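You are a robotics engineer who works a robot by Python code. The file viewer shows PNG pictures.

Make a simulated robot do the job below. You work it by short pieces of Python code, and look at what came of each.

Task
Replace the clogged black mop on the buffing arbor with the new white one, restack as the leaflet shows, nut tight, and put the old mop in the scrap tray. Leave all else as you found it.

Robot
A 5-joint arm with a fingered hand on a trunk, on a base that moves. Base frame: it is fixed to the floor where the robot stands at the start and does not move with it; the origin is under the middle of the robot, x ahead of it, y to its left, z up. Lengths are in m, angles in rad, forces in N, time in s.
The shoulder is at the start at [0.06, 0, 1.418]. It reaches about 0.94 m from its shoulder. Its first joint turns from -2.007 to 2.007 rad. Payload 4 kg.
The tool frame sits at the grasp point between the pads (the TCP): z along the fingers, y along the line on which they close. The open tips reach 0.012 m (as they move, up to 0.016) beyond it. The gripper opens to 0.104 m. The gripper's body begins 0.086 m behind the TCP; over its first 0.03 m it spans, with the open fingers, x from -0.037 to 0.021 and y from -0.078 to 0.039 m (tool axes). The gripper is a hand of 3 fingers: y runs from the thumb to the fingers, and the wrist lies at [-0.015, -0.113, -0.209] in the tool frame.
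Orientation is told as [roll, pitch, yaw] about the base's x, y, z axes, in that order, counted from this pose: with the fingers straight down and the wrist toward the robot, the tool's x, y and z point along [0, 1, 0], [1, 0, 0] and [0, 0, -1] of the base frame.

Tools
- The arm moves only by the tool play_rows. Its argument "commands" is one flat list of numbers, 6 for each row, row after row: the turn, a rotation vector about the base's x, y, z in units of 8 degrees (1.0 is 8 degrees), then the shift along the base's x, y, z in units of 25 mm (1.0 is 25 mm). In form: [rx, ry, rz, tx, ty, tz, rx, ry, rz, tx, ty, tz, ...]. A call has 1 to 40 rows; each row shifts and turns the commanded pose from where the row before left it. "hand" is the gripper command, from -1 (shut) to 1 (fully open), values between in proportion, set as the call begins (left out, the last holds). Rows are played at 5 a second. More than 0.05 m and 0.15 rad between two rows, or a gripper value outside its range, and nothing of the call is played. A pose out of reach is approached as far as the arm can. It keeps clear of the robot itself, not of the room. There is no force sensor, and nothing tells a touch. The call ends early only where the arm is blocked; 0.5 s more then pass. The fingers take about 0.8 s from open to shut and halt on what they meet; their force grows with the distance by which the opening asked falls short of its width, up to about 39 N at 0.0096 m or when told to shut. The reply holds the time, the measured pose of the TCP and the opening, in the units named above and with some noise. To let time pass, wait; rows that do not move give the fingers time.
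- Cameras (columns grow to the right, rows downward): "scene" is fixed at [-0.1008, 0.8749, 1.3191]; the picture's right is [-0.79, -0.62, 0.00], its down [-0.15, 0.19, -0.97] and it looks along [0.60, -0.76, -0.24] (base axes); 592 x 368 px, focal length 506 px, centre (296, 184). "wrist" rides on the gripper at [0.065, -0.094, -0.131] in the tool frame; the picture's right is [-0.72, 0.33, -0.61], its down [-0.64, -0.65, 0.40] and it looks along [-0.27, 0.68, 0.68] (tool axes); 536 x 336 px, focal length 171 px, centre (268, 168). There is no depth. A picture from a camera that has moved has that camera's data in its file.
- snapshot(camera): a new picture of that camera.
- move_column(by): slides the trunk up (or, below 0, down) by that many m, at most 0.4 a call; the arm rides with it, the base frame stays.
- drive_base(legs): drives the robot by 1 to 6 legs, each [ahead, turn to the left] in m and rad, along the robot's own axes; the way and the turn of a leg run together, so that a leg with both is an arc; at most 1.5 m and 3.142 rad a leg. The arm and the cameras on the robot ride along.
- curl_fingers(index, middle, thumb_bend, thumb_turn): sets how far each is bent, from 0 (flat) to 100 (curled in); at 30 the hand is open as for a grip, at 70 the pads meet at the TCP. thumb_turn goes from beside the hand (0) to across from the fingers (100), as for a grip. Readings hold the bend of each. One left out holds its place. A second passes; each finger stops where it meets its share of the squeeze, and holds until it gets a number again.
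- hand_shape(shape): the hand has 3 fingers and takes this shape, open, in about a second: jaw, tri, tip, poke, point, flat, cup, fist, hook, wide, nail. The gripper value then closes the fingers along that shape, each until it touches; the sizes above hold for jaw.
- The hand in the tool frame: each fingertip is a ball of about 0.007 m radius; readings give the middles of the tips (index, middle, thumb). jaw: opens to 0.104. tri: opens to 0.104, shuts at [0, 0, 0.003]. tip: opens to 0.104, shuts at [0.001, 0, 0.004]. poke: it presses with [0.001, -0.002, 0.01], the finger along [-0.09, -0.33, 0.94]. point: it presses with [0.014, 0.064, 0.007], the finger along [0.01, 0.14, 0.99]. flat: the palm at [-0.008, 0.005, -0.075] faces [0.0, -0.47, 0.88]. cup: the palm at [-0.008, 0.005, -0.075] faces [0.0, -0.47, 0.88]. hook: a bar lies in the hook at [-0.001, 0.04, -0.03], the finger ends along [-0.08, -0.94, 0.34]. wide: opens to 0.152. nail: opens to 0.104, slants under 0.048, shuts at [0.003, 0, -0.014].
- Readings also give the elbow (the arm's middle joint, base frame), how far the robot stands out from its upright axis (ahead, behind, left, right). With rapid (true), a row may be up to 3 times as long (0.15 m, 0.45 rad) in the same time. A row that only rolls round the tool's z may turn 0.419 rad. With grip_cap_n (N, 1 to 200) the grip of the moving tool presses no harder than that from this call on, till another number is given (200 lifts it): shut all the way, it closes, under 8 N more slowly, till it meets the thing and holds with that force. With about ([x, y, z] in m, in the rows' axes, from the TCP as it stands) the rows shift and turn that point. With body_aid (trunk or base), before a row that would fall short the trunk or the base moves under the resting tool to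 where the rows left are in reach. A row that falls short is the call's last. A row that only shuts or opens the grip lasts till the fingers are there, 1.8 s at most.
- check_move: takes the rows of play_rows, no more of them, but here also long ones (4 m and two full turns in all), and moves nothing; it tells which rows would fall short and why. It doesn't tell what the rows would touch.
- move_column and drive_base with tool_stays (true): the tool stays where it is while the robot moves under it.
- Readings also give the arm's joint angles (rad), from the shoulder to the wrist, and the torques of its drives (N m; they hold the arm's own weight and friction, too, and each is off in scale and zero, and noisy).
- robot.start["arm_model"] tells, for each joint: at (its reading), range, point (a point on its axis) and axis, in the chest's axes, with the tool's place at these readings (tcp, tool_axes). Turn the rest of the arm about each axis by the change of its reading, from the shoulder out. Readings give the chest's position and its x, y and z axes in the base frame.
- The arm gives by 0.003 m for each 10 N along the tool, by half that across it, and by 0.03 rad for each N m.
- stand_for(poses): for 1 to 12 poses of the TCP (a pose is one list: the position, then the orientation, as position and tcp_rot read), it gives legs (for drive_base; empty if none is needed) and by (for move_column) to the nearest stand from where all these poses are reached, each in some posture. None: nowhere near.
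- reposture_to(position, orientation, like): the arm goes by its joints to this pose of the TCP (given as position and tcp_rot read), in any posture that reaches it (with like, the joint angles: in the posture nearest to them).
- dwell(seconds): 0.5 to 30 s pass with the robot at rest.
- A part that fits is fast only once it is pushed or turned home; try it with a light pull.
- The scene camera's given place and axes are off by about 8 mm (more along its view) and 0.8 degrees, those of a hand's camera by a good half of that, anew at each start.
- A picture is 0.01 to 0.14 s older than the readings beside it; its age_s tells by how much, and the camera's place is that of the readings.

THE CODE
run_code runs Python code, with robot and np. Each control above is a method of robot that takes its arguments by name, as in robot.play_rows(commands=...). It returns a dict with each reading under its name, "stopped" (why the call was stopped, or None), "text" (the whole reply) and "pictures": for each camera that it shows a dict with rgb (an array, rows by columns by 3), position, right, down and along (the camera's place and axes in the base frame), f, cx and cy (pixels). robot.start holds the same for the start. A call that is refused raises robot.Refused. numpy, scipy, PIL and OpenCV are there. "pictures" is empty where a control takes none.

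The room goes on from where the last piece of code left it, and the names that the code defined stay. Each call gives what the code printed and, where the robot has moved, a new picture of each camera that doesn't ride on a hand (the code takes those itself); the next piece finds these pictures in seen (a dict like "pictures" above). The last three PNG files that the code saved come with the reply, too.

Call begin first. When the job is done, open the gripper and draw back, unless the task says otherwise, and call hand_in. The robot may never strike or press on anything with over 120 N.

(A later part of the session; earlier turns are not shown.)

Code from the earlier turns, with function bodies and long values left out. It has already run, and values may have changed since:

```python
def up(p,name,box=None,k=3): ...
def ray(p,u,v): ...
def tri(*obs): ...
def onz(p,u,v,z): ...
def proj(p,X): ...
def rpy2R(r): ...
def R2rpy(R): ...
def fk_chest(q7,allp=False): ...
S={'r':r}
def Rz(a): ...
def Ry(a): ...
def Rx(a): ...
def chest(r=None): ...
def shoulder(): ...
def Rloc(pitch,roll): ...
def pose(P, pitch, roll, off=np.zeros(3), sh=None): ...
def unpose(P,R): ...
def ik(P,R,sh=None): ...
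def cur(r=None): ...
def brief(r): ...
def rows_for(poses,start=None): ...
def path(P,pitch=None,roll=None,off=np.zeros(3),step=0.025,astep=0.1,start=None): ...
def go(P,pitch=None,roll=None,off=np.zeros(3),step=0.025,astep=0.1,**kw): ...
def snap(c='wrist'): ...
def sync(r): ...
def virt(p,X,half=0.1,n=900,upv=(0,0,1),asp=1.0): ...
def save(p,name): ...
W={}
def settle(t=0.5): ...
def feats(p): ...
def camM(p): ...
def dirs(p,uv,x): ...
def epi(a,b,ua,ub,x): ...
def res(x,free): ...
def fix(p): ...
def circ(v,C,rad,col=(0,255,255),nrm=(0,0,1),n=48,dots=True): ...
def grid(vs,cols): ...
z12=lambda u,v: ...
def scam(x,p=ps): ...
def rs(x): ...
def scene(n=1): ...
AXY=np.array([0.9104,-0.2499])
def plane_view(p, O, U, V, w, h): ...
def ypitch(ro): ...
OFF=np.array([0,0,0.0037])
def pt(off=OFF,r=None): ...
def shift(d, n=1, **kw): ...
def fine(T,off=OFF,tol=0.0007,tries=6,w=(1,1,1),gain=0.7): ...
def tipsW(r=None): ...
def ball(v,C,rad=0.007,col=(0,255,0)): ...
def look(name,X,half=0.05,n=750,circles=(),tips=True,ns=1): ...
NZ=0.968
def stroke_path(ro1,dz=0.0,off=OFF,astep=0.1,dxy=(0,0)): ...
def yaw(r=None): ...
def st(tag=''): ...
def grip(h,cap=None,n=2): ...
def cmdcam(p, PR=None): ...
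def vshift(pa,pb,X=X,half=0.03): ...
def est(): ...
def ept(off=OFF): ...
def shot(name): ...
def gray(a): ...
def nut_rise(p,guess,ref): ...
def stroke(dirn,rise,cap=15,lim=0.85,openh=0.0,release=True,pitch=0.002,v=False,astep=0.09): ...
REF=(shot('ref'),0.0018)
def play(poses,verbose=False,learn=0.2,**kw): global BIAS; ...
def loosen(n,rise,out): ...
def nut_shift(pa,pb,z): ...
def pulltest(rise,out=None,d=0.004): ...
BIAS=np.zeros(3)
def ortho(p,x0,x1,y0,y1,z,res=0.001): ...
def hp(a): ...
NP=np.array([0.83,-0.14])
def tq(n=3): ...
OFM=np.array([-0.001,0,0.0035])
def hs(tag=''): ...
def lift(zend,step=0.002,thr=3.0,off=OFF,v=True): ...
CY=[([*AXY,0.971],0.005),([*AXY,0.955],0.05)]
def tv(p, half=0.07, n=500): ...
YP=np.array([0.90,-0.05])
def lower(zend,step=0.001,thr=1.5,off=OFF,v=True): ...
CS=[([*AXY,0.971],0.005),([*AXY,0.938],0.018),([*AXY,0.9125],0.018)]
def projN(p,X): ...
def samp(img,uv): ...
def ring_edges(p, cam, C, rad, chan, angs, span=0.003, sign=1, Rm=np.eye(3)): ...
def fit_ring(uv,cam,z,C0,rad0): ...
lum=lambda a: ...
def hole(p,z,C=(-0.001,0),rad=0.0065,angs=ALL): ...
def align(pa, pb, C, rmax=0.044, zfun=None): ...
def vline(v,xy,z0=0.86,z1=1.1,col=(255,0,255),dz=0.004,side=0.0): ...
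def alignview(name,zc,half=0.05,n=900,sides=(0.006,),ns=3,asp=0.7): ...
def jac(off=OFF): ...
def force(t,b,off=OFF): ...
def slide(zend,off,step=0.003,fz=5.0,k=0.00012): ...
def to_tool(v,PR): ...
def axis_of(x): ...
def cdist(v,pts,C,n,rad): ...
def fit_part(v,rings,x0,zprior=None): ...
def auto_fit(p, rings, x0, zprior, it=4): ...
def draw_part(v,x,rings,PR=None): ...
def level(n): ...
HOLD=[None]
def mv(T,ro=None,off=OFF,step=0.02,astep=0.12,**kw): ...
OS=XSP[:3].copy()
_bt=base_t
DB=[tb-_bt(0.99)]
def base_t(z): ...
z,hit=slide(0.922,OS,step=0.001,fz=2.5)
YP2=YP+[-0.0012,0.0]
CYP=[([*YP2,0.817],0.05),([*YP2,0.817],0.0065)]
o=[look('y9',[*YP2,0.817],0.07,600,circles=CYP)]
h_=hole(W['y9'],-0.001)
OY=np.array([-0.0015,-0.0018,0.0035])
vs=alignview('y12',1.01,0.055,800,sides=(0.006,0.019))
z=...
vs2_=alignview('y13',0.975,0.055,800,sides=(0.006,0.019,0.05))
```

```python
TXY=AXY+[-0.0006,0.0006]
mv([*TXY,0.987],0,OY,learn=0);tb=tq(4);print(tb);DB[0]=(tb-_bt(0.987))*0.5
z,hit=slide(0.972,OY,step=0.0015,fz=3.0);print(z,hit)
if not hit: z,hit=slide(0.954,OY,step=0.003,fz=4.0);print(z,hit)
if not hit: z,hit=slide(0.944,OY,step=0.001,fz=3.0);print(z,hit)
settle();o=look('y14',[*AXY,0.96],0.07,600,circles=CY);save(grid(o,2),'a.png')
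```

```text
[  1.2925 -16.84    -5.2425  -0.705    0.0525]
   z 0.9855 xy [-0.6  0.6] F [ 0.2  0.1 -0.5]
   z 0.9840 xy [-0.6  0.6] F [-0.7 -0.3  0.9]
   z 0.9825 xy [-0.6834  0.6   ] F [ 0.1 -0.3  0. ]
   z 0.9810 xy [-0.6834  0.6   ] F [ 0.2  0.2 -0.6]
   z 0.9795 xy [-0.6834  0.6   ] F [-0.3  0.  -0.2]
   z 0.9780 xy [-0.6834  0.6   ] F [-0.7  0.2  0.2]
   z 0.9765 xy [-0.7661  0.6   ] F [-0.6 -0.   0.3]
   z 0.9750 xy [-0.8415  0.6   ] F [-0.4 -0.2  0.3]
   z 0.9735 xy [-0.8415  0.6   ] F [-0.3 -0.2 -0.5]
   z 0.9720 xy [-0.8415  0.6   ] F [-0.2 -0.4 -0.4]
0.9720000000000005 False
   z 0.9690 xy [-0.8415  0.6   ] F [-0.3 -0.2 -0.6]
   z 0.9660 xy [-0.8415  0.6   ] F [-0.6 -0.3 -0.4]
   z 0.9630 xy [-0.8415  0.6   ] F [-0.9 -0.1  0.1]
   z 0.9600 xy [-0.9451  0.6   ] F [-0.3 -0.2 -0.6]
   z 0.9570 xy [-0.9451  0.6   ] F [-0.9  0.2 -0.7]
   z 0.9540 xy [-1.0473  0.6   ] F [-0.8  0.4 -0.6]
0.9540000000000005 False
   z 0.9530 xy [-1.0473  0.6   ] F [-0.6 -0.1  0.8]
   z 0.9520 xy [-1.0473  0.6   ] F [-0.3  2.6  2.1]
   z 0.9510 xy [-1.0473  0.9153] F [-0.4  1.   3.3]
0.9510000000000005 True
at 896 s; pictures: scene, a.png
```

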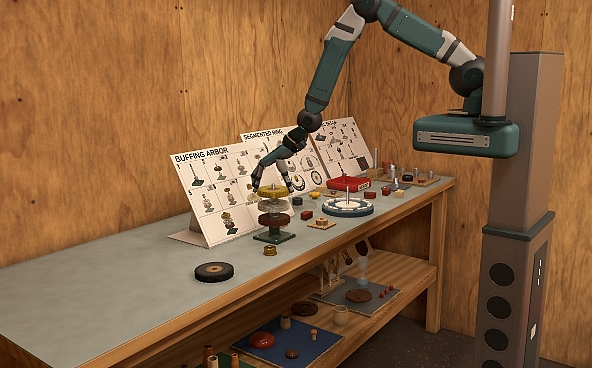

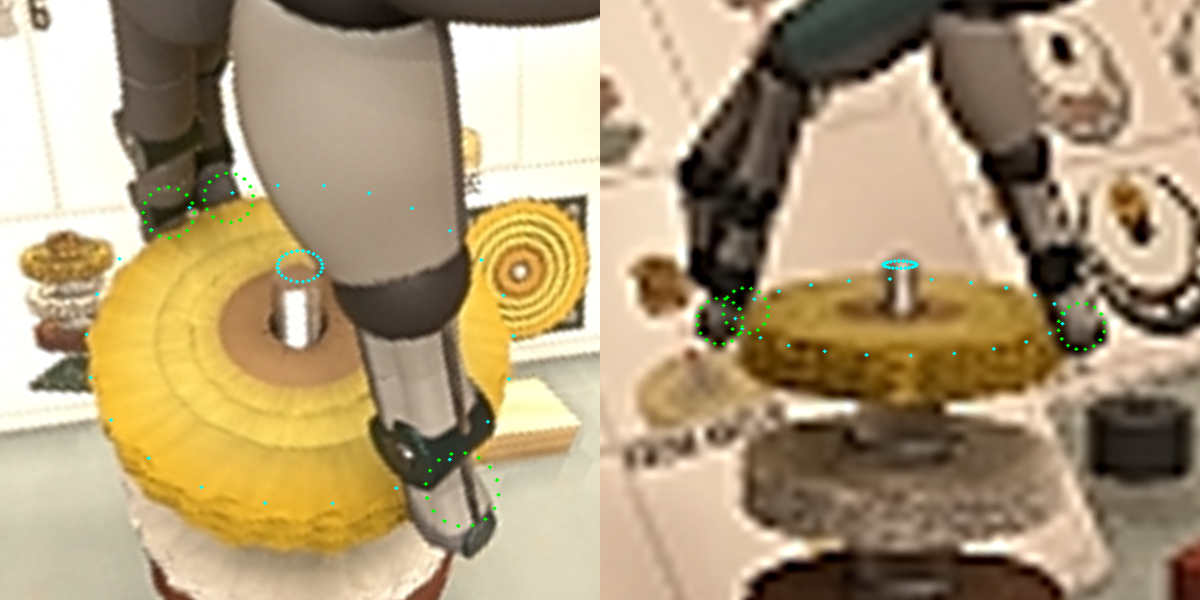

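```python
grip(0.62,None,3);mv([*ept(OY)[:2],0.99],0,OY,step=0.01);mv([*AXY,1.03],0);settle()
o=[look('y15',[*AXY,0.95],0.07,600,circles=CY,ns=2)]
S['r']=robot.hand_shape(shape='tri');grip(0.08,None,2)
mv([*NP,1.03],0,step=0.025);mv([*NP,0.87],0,step=0.025);mv([*NP,0.855],0,step=0.01);mv([*NP,0.845],0,step=0.01);settle()
CN=[([*NP,0.80],0.02),([*NP,0.8195],0.017)]
o.append(look('nt4',[*NP,0.815],0.04,600,circles=CN))
save(np.hstack([grid(v,1) for v in o]),'a.png');print(BIAS*1000)
```

```text
[-1.8883  2.132  -1.0528]
at 910 s; pictures: scene, a.png
```

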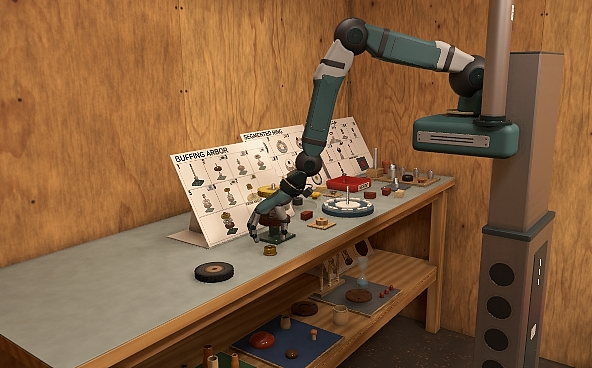

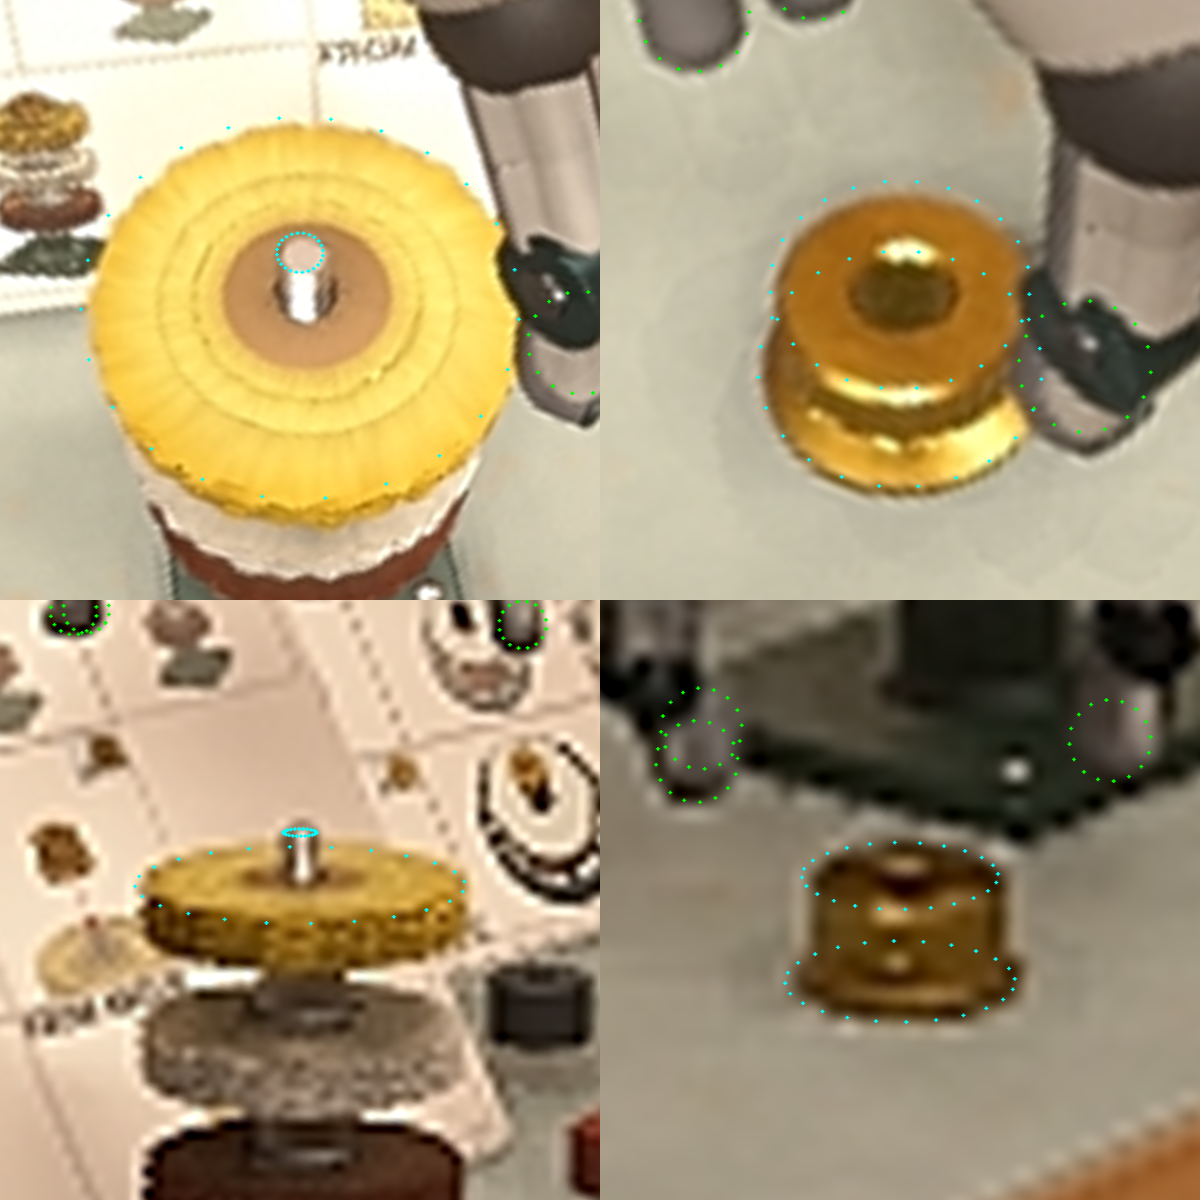

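```python
NP2=NP+[-0.0009,-0.0005]
mv([*NP2,0.825],0,step=0.008);mv([*NP2,0.8128],0,step=0.004);settle();shot('nt5')
h_=hole(W['nt5'],-0.001,(0,0),0.007);print(h_)
grip(-1,7,4);hs('grip');settle();shot('nt6');assert S['r']['grip_width']>0.02
mv([*NP2,0.835],0,step=0.005);settle();shot('nt7')
mv([*NP2,1.01],0,step=0.02);mv([*AXY,1.01],0,step=0.02)
for z in (1.025,1.02,1.015,1.01): mv([*AXY,z],0,step=0.01)
settle();vs=alignview('nt8',0.985,0.045,1000,sides=(0.006,0.017));save(np.hstack([v['rgb'] for v in vs]),'a.png');print(BIAS*1000)
TV={n:tv(W[n],0.03,900) for n in ('nt5','nt8')}
save(grid([TV['nt5'],TV['nt8']],2),'b.png')
```

```text
(array([-0.434 ,  0.3045,  6.2076]), np.float64(0.65))
grip w 0.0272 tips [[8.8, 20.1, 3.9], [-9.4, 19.8, 3.5], [0.0, -22.9, 3.8]] tq [  1.6133 -18.5733  -3.5933  -0.6733   0.0067]
[-2.4483  1.592  -1.9728]
at 925 s; pictures: scene, a.png, b.png
```

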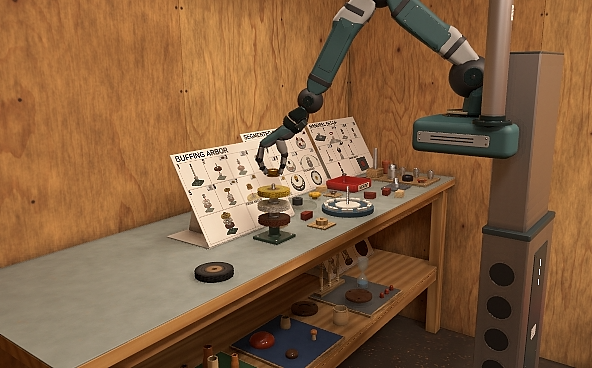

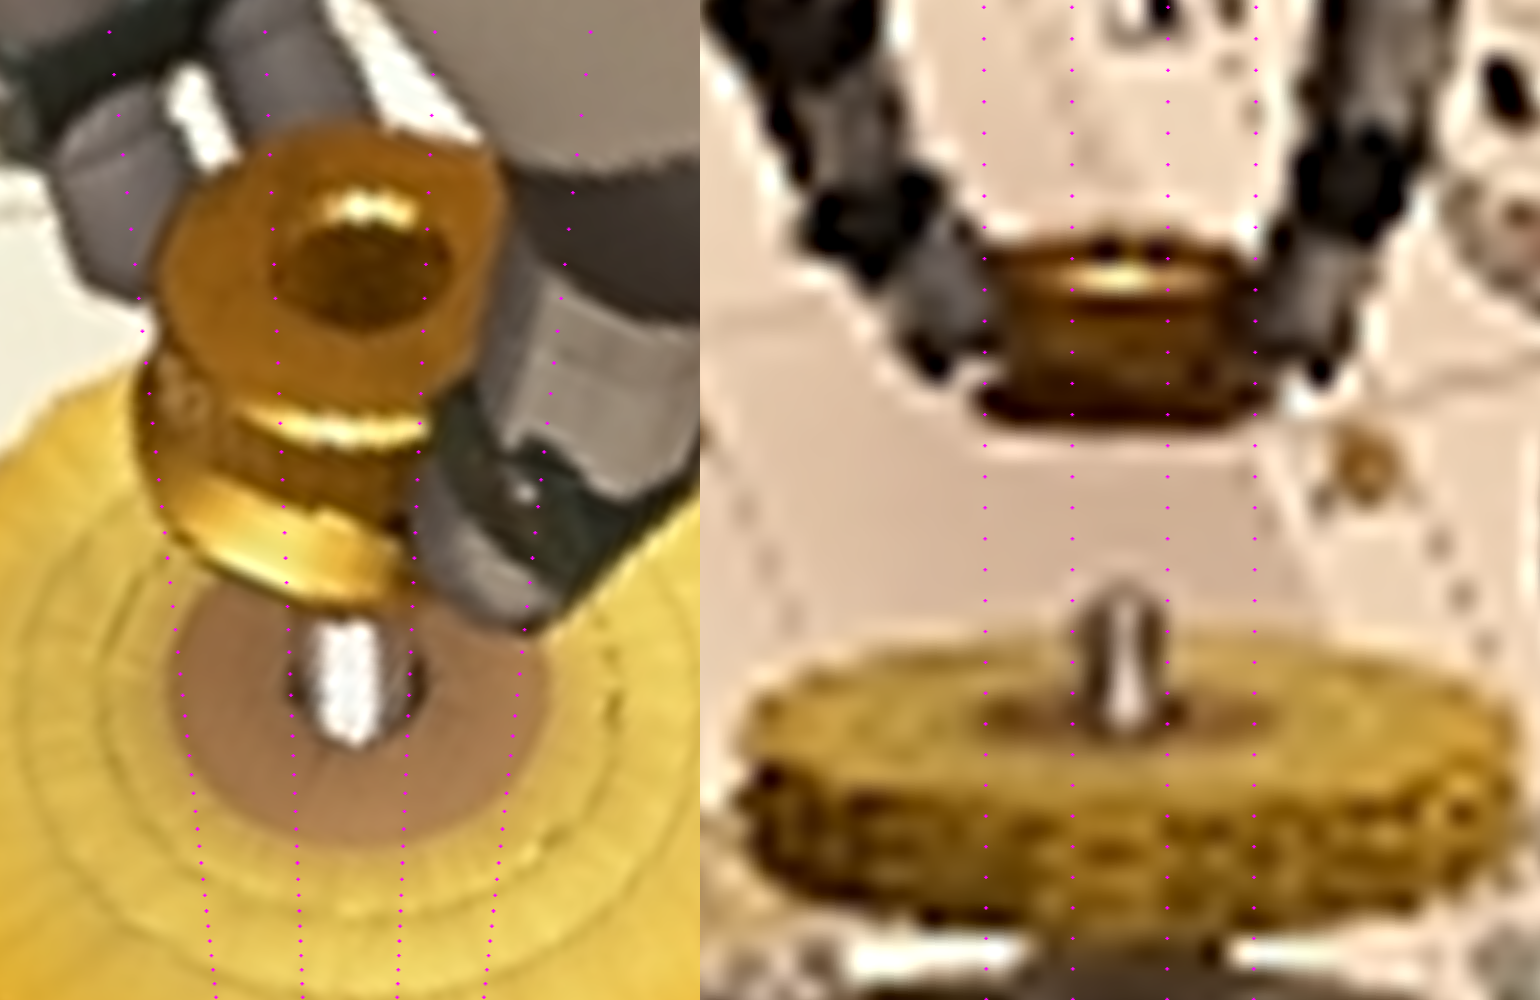

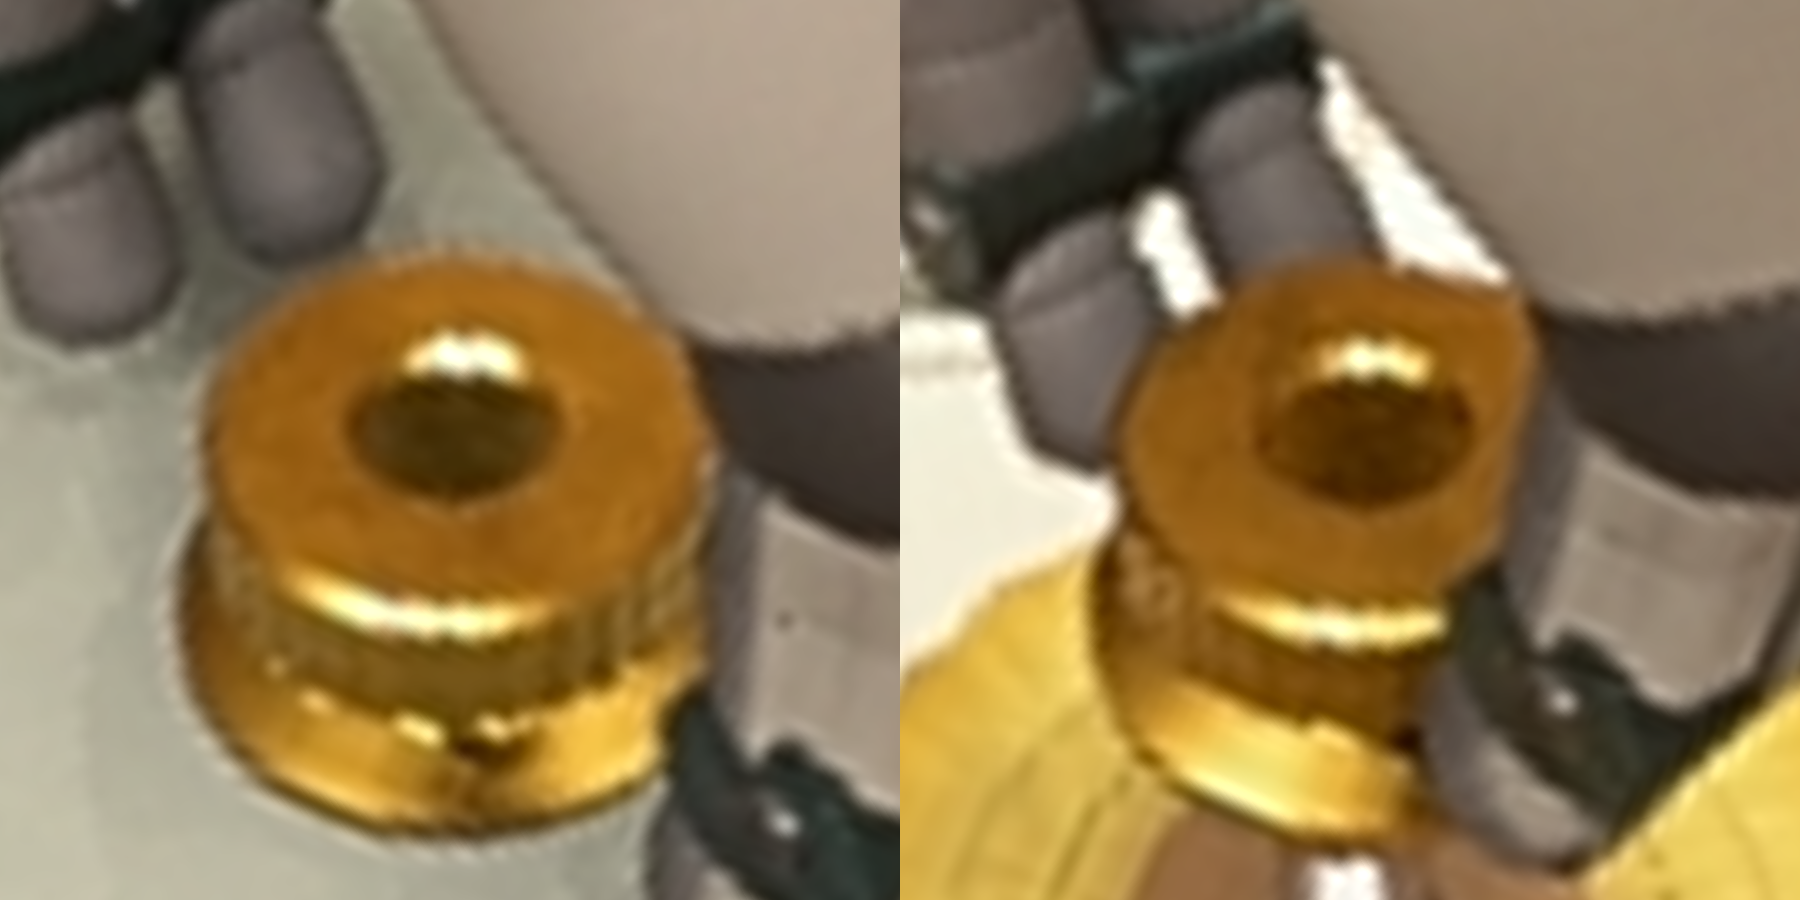

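```python
TXY=AXY+[0.0,0.0001]
mv([*TXY,0.995],0,step=0.008);mv([*TXY,0.99],0,step=0.005,learn=0);tb=tq(5);print(tb);DB[0]=(tb-_bt(0.99))*0.6
z,hit=slide(0.971,OFF,step=0.001,fz=2.5);print(z,hit);settle()
C=[([*AXY,0.9742+0.0075],0.017)]
o=[look('nt9',[*AXY,0.976],0.04,600,circles=C)]
vs=[virt(W['nt1'],[*AXY,0.976],0.04,600),virt(W['nt1s'],[*AXY,0.976],0.052,600)]
for v in vs: circ(v,*C[0],n=24)
save(np.hstack([grid(o[0],1),grid(vs,1)]),'a.png')
```

```text
[  1.312 -16.946  -5.388  -0.782   0.03 ]
   z 0.9890 xy [0.  0.1] F [-0.2 -0.2  0.1]
   z 0.9880 xy [0.  0.1] F [ 0.1 -0.6 -0.2]
   z 0.9870 xy [0.     0.0265] F [ 0.2  0.4 -0.6]
   z 0.9860 xy [0.     0.0265] F [ 0.1 -0.2 -0.1]
   z 0.9850 xy [0.     0.0265] F [ 0.1 -0.2 -0.3]
   z 0.9840 xy [0.     0.0265] F [-0.1  0.2 -0.2]
   z 0.9830 xy [0.     0.0265] F [-0.4 -0.6  0.3]
   z 0.9820 xy [0.     0.0265] F [-0.7  0.3 -1.1]
   z 0.9810 xy [-0.0834  0.0265] F [-1.4 -0.1  0.7]
   z 0.9800 xy [-0.2558  0.0265] F [-0.5  0.  -0.4]
   z 0.9790 xy [-0.2558  0.0265] F [-0.8  0.5 -1.1]
   z 0.9780 xy [-0.3462  0.0265] F [-1.1  0.1 -0.4]
   z 0.9770 xy [-0.4772  0.0265] F [-2.3  2.2 -0.1]
   z 0.9760 xy [-0.7504  0.2852] F [-2.5  2.3  1.6]
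   z 0.9750 xy [-1.0547  0.5644] F [-2.1  1.   3.3]
0.975 True
at 946 s; pictures: scene, a.png
```

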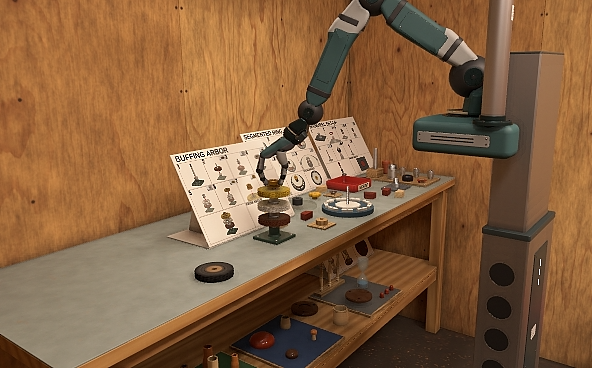

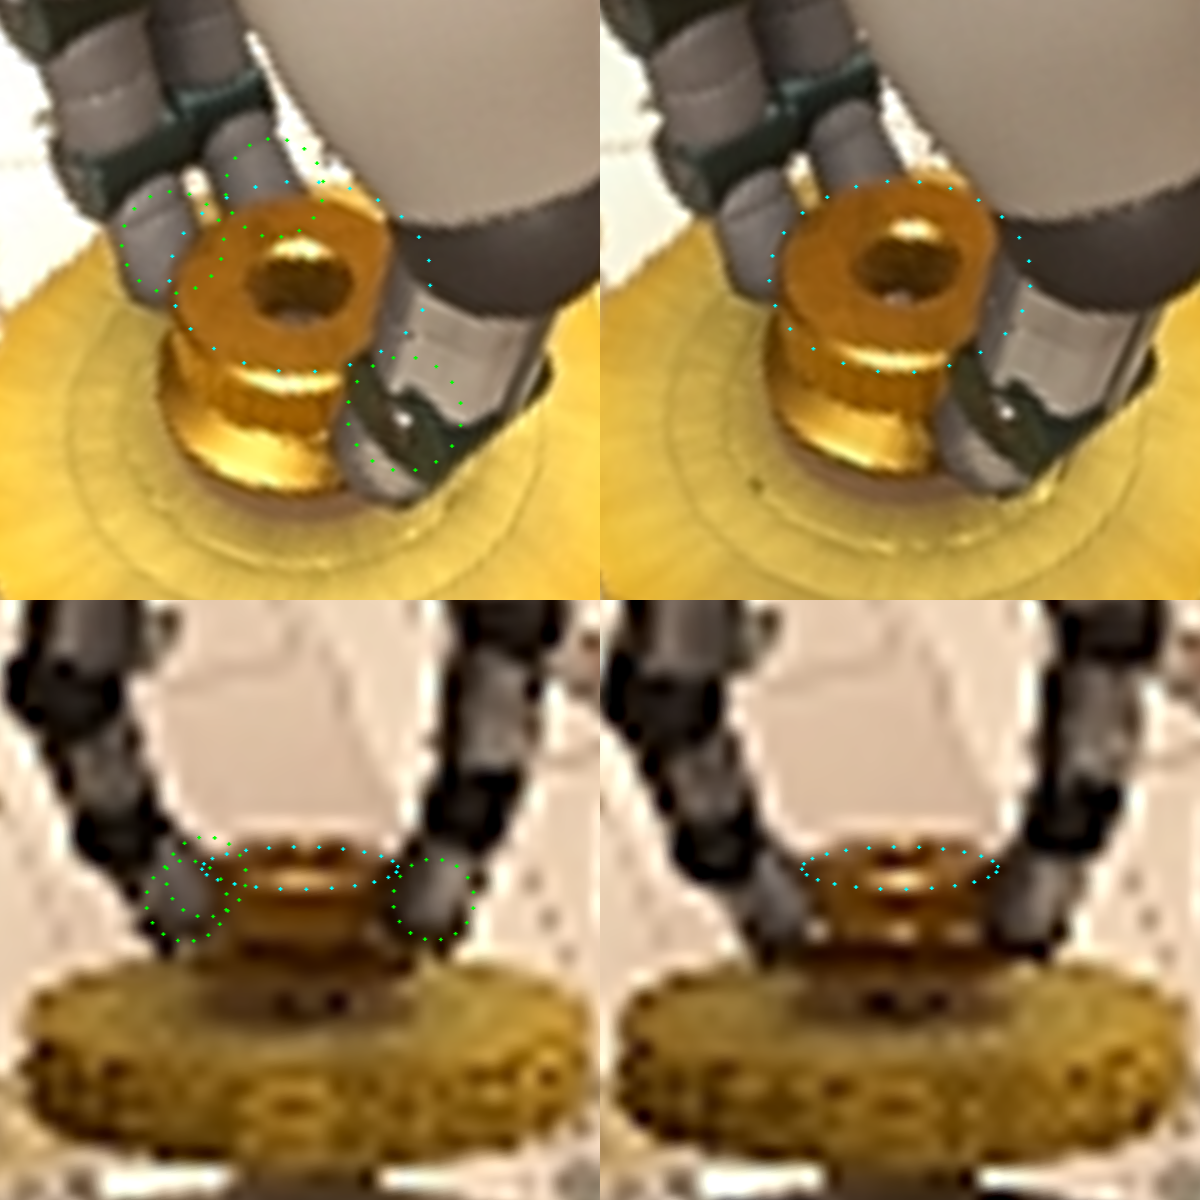

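```python
grip(0.05,None,3);mv([*AXY,1.04],0,step=0.012);S['r']=robot.hand_shape(shape='tip');grip(0.0,None,2)
for z in (1.01,0.995,0.985): mv([*AXY,z],0,step=0.01)
rise=0.0076;mv([*AXY,NZ+rise],0);settle()
def nview(name,rise):
    v=virt(shot(name),[*AXY,0.969+rise],0.035,300);circ(v,[*AXY,0.9742+rise],0.017,n=16);return v
out=[nview('k',rise)];TIGHT=[]
def tstroke(rise,lim=0.85,cap=12,push=0.0,release=True,lim0=None,v=False):
    z=NZ+rise
    mv([*AXY,z],-(lim if lim0 is None else lim0));y0=yaw();grip(-1,cap,3);w0=S['r']['grip_width']
    if push: mv([*AXY,z-push],learn=0)
    mv([*AXY,z-push-0.00175*lim*94/360],lim,astep=0.08,learn=0)
    TIGHT.append(y0-yaw());t=tq(3);ft=np.array(S['r']['fingertips'])*1000
    print('turned %d'%sum(TIGHT),'w',w0,S['r']['grip_width'],'tq',t.round(2),'ix',ft[0].round(1),'th',ft[2].round(1))
    if release: grip(0.0,None,2)
for k in range(3):
    tstroke(rise,0.35,cap=6,push=0.0007,release=False);settle();out.append(nview('k',rise));grip(0.0,None,2)
    mv([*AXY,NZ+rise],0);settle();out.append(nview('k',rise))
save(grid(out,4),'a.png')
```

```text
turned 34 w 0.0288 0.0328 tq [  1.52 -16.54  -4.73  -0.72   0.03] ix [-0.4 21.9  4. ] th [  1.  -24.2   3.8]
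turned 68 w 0.0291 0.0297 tq [  0.67 -16.82  -5.2   -0.85   0.09] ix [ 0.8 20.5  4. ] th [ -0.2 -23.9   3.7]
turned 102 w 0.0296 0.0285 tq [  0.75 -15.83  -4.02  -0.49   0.06] ix [-0.5 21.3  4.2] th [ -0.9 -23.1   2.4]
at 985 s; pictures: scene, a.png
```

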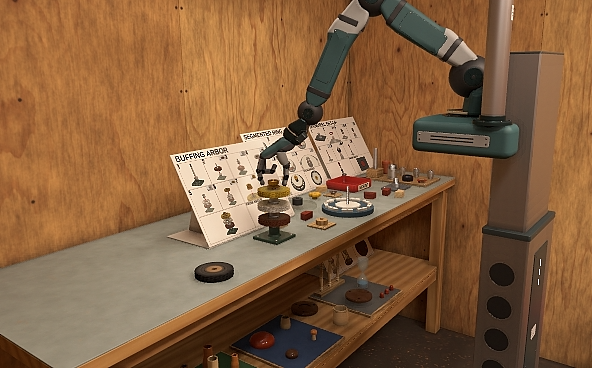

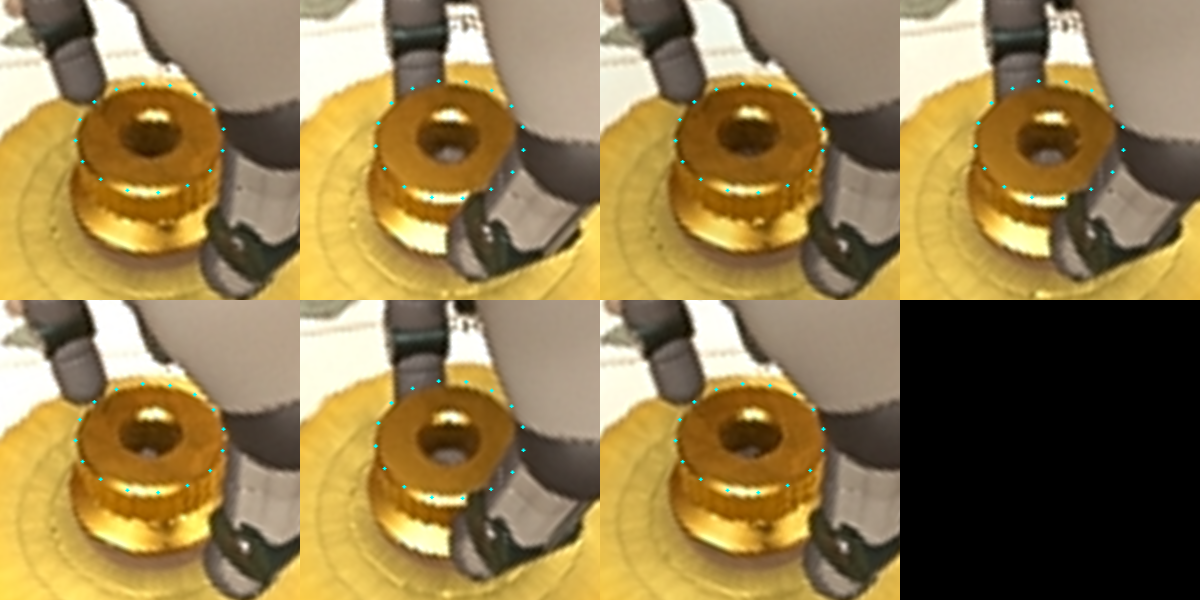

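```python
out=[];rise=0.0070
for k in range(3):
    tstroke(rise,0.7,cap=8,push=0.0005,release=False);rise-=0.0003;settle();out.append(nview('k',rise));grip(0.0,None,2)
mv([*AXY,NZ+rise],0);settle();out.append(nview('k',rise))
free=pulltest(rise,out,d=0.003);print(free)
save(grid(out,3),'a.png')
```

```text
turned 169 w 0.0277 0.0269 tq [  0.39 -15.76  -3.65  -0.55   0.05] ix [ 0.  20.   3.9] th [ -0.5 -24.7   3.3]
turned 236 w 0.0269 0.0262 tq [  0.84 -16.08  -3.44  -0.66   0.05] ix [ 0.1 18.8  4. ] th [ -0.1 -23.8   2.2]
turned 303 w 0.0318 0.031 tq [  1.73 -17.28  -5.42  -1.19   0.1 ] ix [-0.2 19.6  2.8] th [  0.8 -23.1   3.2]
  pull: nut moved 1.2 mm (0.99), torque change -1.8
False
at 1029 s; pictures: scene, a.png
```

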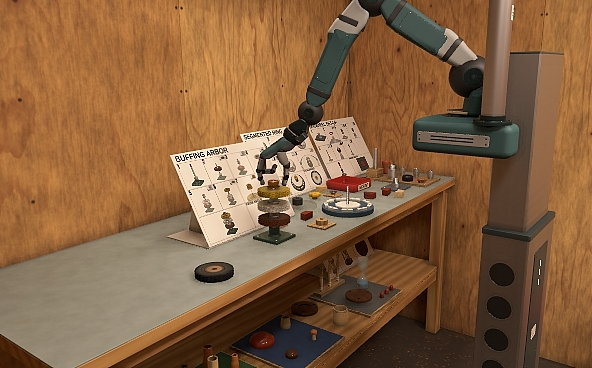

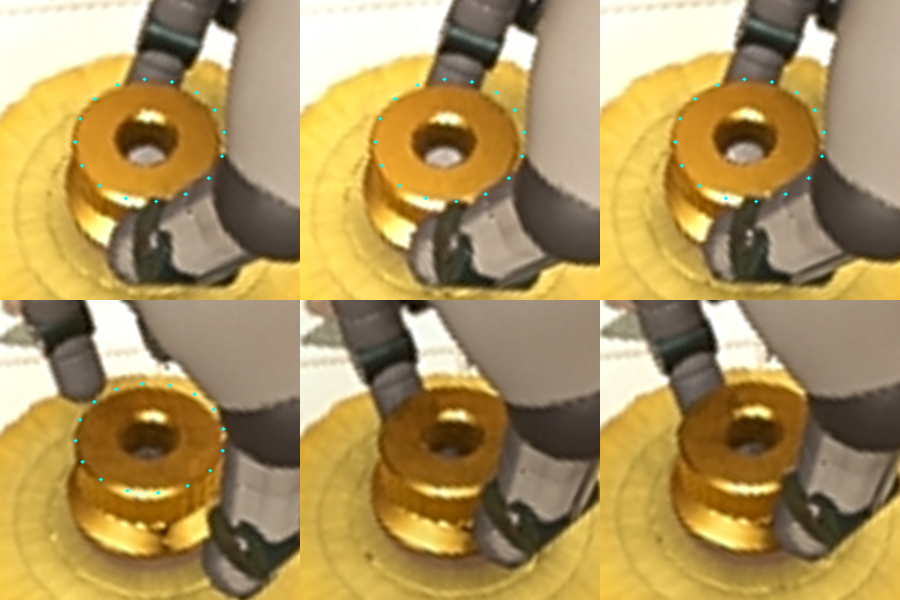

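```python
out=[];rise=0.0062
for k in range(12):
    mv([*AXY,NZ+rise],-0.85);settle();p=shot('k');e=nut_rise(p,rise,REF);print('   rise meas %.1f lat %.1f sc %.2f  model %.1f'%(e[0]*1000,e[1],e[2],rise*1000),BIAS*1000)
    if k%2==0: out.append(virt(p,[*AXY,0.968],0.035,300))
    assert e[2]>0.75 and abs(e[0]-rise)<0.003
    tstroke(rise,0.85,cap=12);rise-=0.00039
mv([*AXY,NZ+rise],-0.85);settle();p=shot('k');print(nut_rise(p,rise,REF),rise);out.append(virt(p,[*AXY,0.968],0.035,300));out.append(virt(W['n5'],[*AXY,0.968],0.035,300))
save(grid(out,4),'a.png')
```

```text
rise meas 6.9 lat 0.4 sc 0.94  model 6.2 [-1.4255  1.4933 -0.9916]
turned 382 w 0.029 0.0283 tq [  2.34 -15.48  -2.2   -0.38  -0.03] ix [-0.4 20.7  4.3] th [  1.4 -22.2   2.4]
   rise meas 6.7 lat 0.0 sc 0.95  model 5.8 [-1.5181  1.7357 -1.2441]
turned 462 w 0.0282 0.0263 tq [  0.58 -15.2   -2.57  -0.45   0.01] ix [ 0.  20.1  4.4] th [  0.2 -23.    2.8]
   rise meas 5.2 lat 0.4 sc 0.92  model 5.4 [-1.5634  1.7603 -1.2511]
turned 541 w 0.0268 0.0271 tq [  0.19 -15.03  -3.14  -0.41  -0.01] ix [-0.8 19.9  3.1] th [ -0.4 -22.3   3.1]
   rise meas 5.9 lat 0.2 sc 0.95  model 5.0 [-1.7687  1.7246 -1.542 ]
turned 621 w 0.027 0.0261 tq [  0.46 -16.29  -3.46  -0.8    0.07] ix [-0.5 19.9  4.9] th [ -0.1 -22.5   2.9]
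   rise meas 4.9 lat 0.8 sc 0.94  model 4.6 [-1.8815  1.6468 -1.2805]
turned 700 w 0.0274 0.0267 tq [  0.06 -16.94  -4.32  -1.04   0.09] ix [-0.2 20.3  3.6] th [  0.  -22.6   3.1]
   rise meas 4.7 lat -0.4 sc 0.90  model 4.3 [-2.0269  1.831  -0.9995]
turned 780 w 0.0265 0.0239 tq [  0.57 -15.51  -3.29  -0.68   0.06] ix [ 0.  20.   4.1] th [  0.  -23.4   3. ]
   rise meas 4.7 lat -0.2 sc 0.91  model 3.9 [-2.0796  1.993  -1.5619]
turned 860 w 0.0288 0.0283 tq [  0.97 -16.56  -3.86  -0.94   0.07] ix [ 0.3 20.1  3.4] th [ -1.1 -22.9   2.9]
   rise meas 3.5 lat 0.2 sc 0.93  model 3.5 [-1.7453  2.1767 -1.0689]
turned 939 w 0.0296 0.0276 tq [  0.08 -15.8   -2.98  -0.55   0.04] ix [ 0.  20.5  4.4] th [  1.4 -23.6   2.9]
   rise meas 3.7 lat 0.0 sc 0.91  model 3.1 [-1.8181  2.0786 -1.5954]
turned 1019 w 0.0293 0.0294 tq [  1.04 -15.02  -3.31  -0.53  -0.01] ix [ 0.4 21.2  2.7] th [  0.3 -22.1   3.3]
   rise meas 3.1 lat 0.2 sc 0.93  model 2.7 [-2.1242  2.001  -1.7103]
turned 1098 w 0.0319 0.0294 tq [  1.99 -17.37  -4.89  -1.38   0.11] ix [-0.1 19.7  4.2] th [  0.2 -23.4   3.6]
   rise meas 2.3 lat 0.2 sc 0.94  model 2.3 [-1.8976  2.0216 -1.5608]
turned 1178 w 0.0305 0.0272 tq [  1.51 -16.33  -4.23  -0.98   0.07] ix [ 0.4 21.2  3.9] th [ -0.4 -21.8   2.4]
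   rise meas 2.4 lat 0.0 sc 0.91  model 1.9 [-1.8243  2.0828 -1.4237]
turned 1257 w 0.0276 0.0276 tq [  0.13 -15.42  -2.44  -0.5    0.03] ix [-1.  20.3  3.8] th [ -0.3 -23.3   2.7]
(np.float64(0.0024001043661723387), 1.0, 0.9357612133026123) 0.0015200000000000005
at 1193 s; pictures: scene, a.png
```

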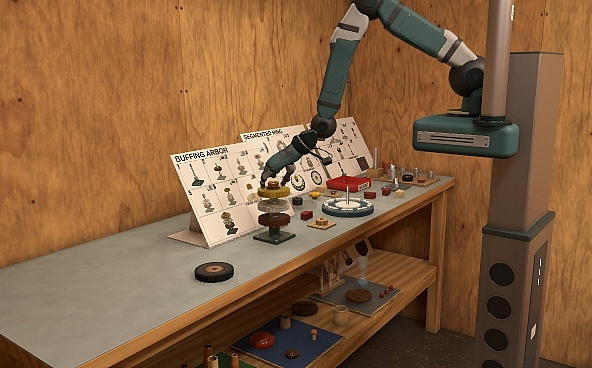

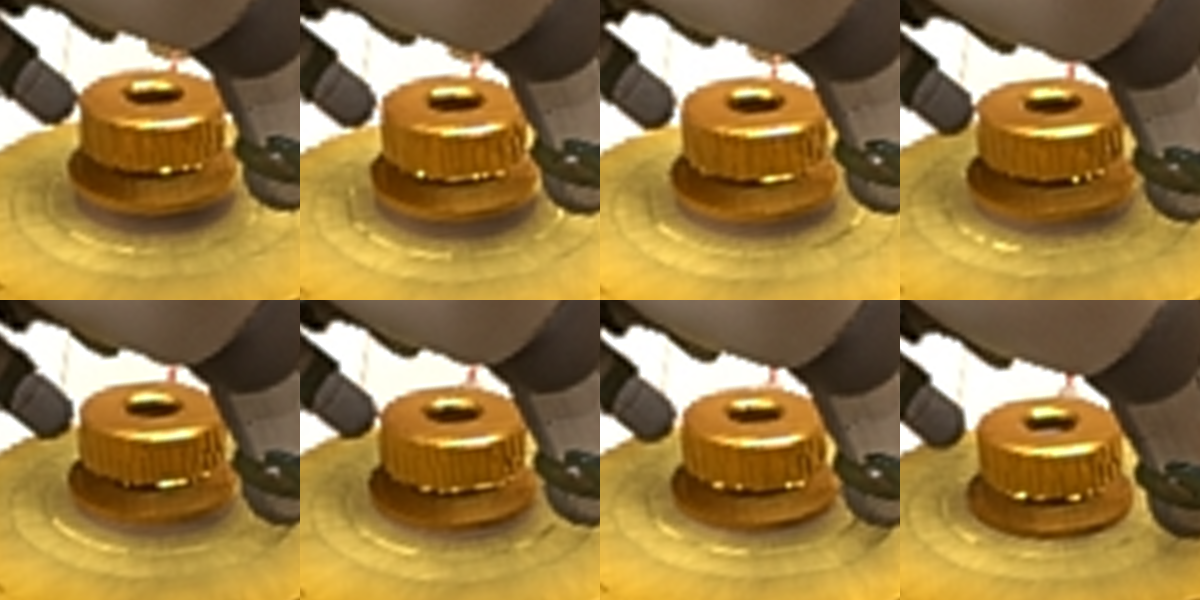

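```python
def tseg(rise,cap=20,lim=0.85,n=4,stop=None):
    z=NZ+rise;mv([*AXY,z],-lim);y0=yaw();grip(-1,cap,3);T=[tq(2)[4]];Wd=[S['r']['grip_width']];X=[]
    for ro in np.linspace(-lim,lim,n+1)[1:]:
        mv([*AXY,z-0.0004*(ro+lim)/(2*lim)],ro,astep=0.08,learn=0);T.append(tq(3)[4]);Wd.append(S['r']['grip_width']);ft=S['r']['fingertips'];X.append((ft[0][0]-ft[2][0])*1000)
        if stop and T[-1]>stop: break
    TIGHT.append(y0-yaw());print('turned %d'%sum(TIGHT),'j7',np.round(T,2),'w',Wd,'skew',np.round(X,1))
    return np.array(T)
out=[];rise=0.002
for k in range(7):
    T=tseg(rise);grip(0.0,None,2);rise=max(0,rise-0.00039)
    mv([*AXY,NZ+rise],-0.85);settle();p=shot('k');e=nut_rise(p,rise,REF);print('   rise meas %.1f'%(e[0]*1000));out.append(virt(p,[*AXY,0.966],0.035,300))
    if T.max()>0.25: break
out.append(virt(W['n5'],[*AXY,0.966],0.035,300));save(grid(out,4),'a.png')
```

```text
turned 1336 j7 [ 0.03  0.08  0.07  0.07 -0.03] w [0.0272, 0.027, 0.027, 0.027, 0.027] skew [0.5 0.5 0.5 0.5]
   rise meas 1.8
turned 1416 j7 [0.01 0.13 0.2  0.19 0.16] w [0.0275, 0.0265, 0.0265, 0.026, 0.0254] skew [ 1.9  0.1 -2.1 -2.1]
   rise meas 1.0
turned 1495 j7 [0.06 0.15 0.12 0.06 0.11] w [0.0281, 0.0259, 0.0258, 0.0259, 0.0259] skew [-1.8 -0.7  1.5  0.4]
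   rise meas 1.3
turned 1575 j7 [0.02 0.02 0.08 0.15 0.17] w [0.0251, 0.0247, 0.025, 0.0248, 0.0249] skew [ 0.4  0.4 -0.2 -0.3]
   rise meas -0.2
turned 1654 j7 [ 0.02  0.11  0.06 -0.08 -0.08] w [0.0282, 0.0278, 0.0281, 0.0278, 0.0277] skew [ 0.9 -0.7 -1.6 -1.7]
   rise meas 0.9
turned 1733 j7 [ 0.06  0.22 -0.41 -0.45 -0.42] w [0.0228, 0.0221, 0.0216, 0.0204, 0.0197] skew [ 2.5 -5.8 -3.7 -1.4]
   rise meas 1.1
turned 1812 j7 [ 0.07 -0.27 -0.62 -0.95 -0.97] w [0.026, 0.0222, 0.0137, 0.0126, 0.0044] skew [ -2.4 -11.1  -7.6  -8.6]
   rise meas 0.2
at 1316 s; pictures: scene, a.png
```

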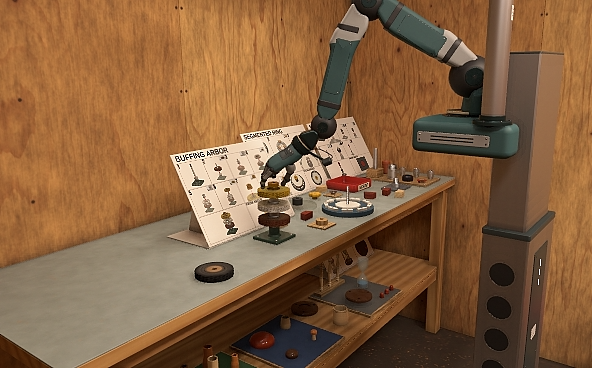

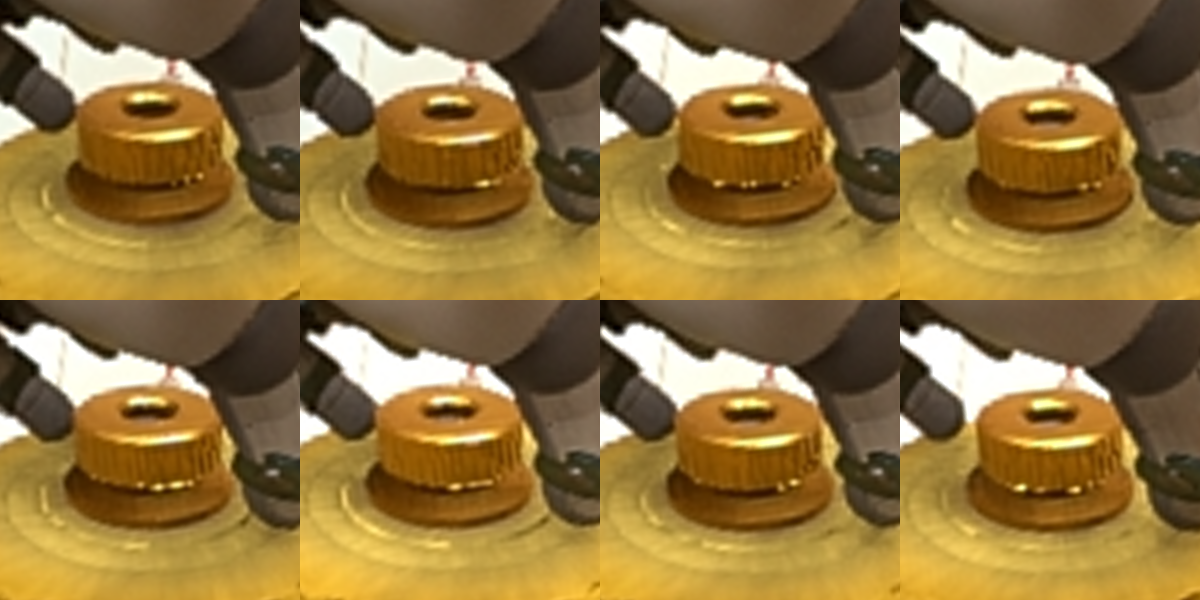

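```python
mv([*AXY,NZ+0.004],0);mv([*AXY,1.04],0,step=0.012);S['r']=robot.hand_shape(shape='tri');grip(0.03,None,2)
for z in (1.01,0.995,0.985): mv([*AXY,z],0,step=0.01)
mv([*AXY,NZ+0.0005],-0.25,step=0.008);settle();out=[tv(shot('f0'),0.04,400)];b=tq(4);print('free',b)
grip(-1,22,3);hs('grip');settle();out.append(tv(shot('f1'),0.04,400))
for ro in (-0.15,-0.05,0.05,0.15,0.25):
    mv([*AXY,NZ+0.0005],ro,astep=0.05,learn=0);hs('%.2f yaw %.1f'%(ro,yaw()));settle();out.append(tv(shot('f2'),0.04,400))
    if S['r']['grip_width']<0.02: break
grip(0.03,None,3);settle();out.append(tv(shot('f3'),0.04,400));hs('open')
save(grid(out,4),'a.png')
```

```text
free [  1.435  -16.9225  -4.74    -0.6125   0.04  ]
grip w 0.0247 tips [[8.9, 18.9, 4.1], [-9.5, 19.1, 3.7], [-0.1, -22.4, 2.8]] tq [  1.4633 -17.9267  -6.1733  -1.31     0.05  ]
-0.15 yaw 35.4 w 0.0237 tips [[8.6, 17.5, 3.8], [-8.4, 19.0, 4.0], [-0.8, -21.8, 3.1]] tq [  1.48   -17.3867  -5.5833  -0.9333   0.0467]
-0.05 yaw 30.4 w 0.0234 tips [[8.6, 17.5, 3.8], [-8.4, 19.0, 4.0], [-3.1, -22.0, 2.9]] tq [  0.97   -17.2033  -5.4933  -0.8733   0.1667]
0.05 yaw 25.3 w 0.0239 tips [[8.0, 18.1, 4.3], [-8.7, 17.8, 2.6], [2.2, -21.7, 3.1]] tq [  1.41   -17.0733  -5.4833  -0.86     0.19  ]
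0.15 yaw 20.7 w 0.0237 tips [[7.8, 18.2, 4.4], [-9.1, 19.3, 2.7], [1.4, -22.5, 2.4]] tq [  3.6733 -16.7167  -4.2367  -0.5767   0.0933]
0.25 yaw 15.4 w 0.0236 tips [[7.8, 18.2, 4.4], [-8.0, 19.1, 3.6], [-1.5, -22.5, 2.2]] tq [  4.22   -16.7067  -5.08    -0.7333   0.0833]
open w 0.0538 tips [[8.1, 33.3, 4.4], [-7.4, 33.7, 2.7], [-0.3, -34.6, 2.9]] tq [  1.22   -16.5933  -4.6833  -0.65     0.0433]
at 1344 s; pictures: scene, a.png
```

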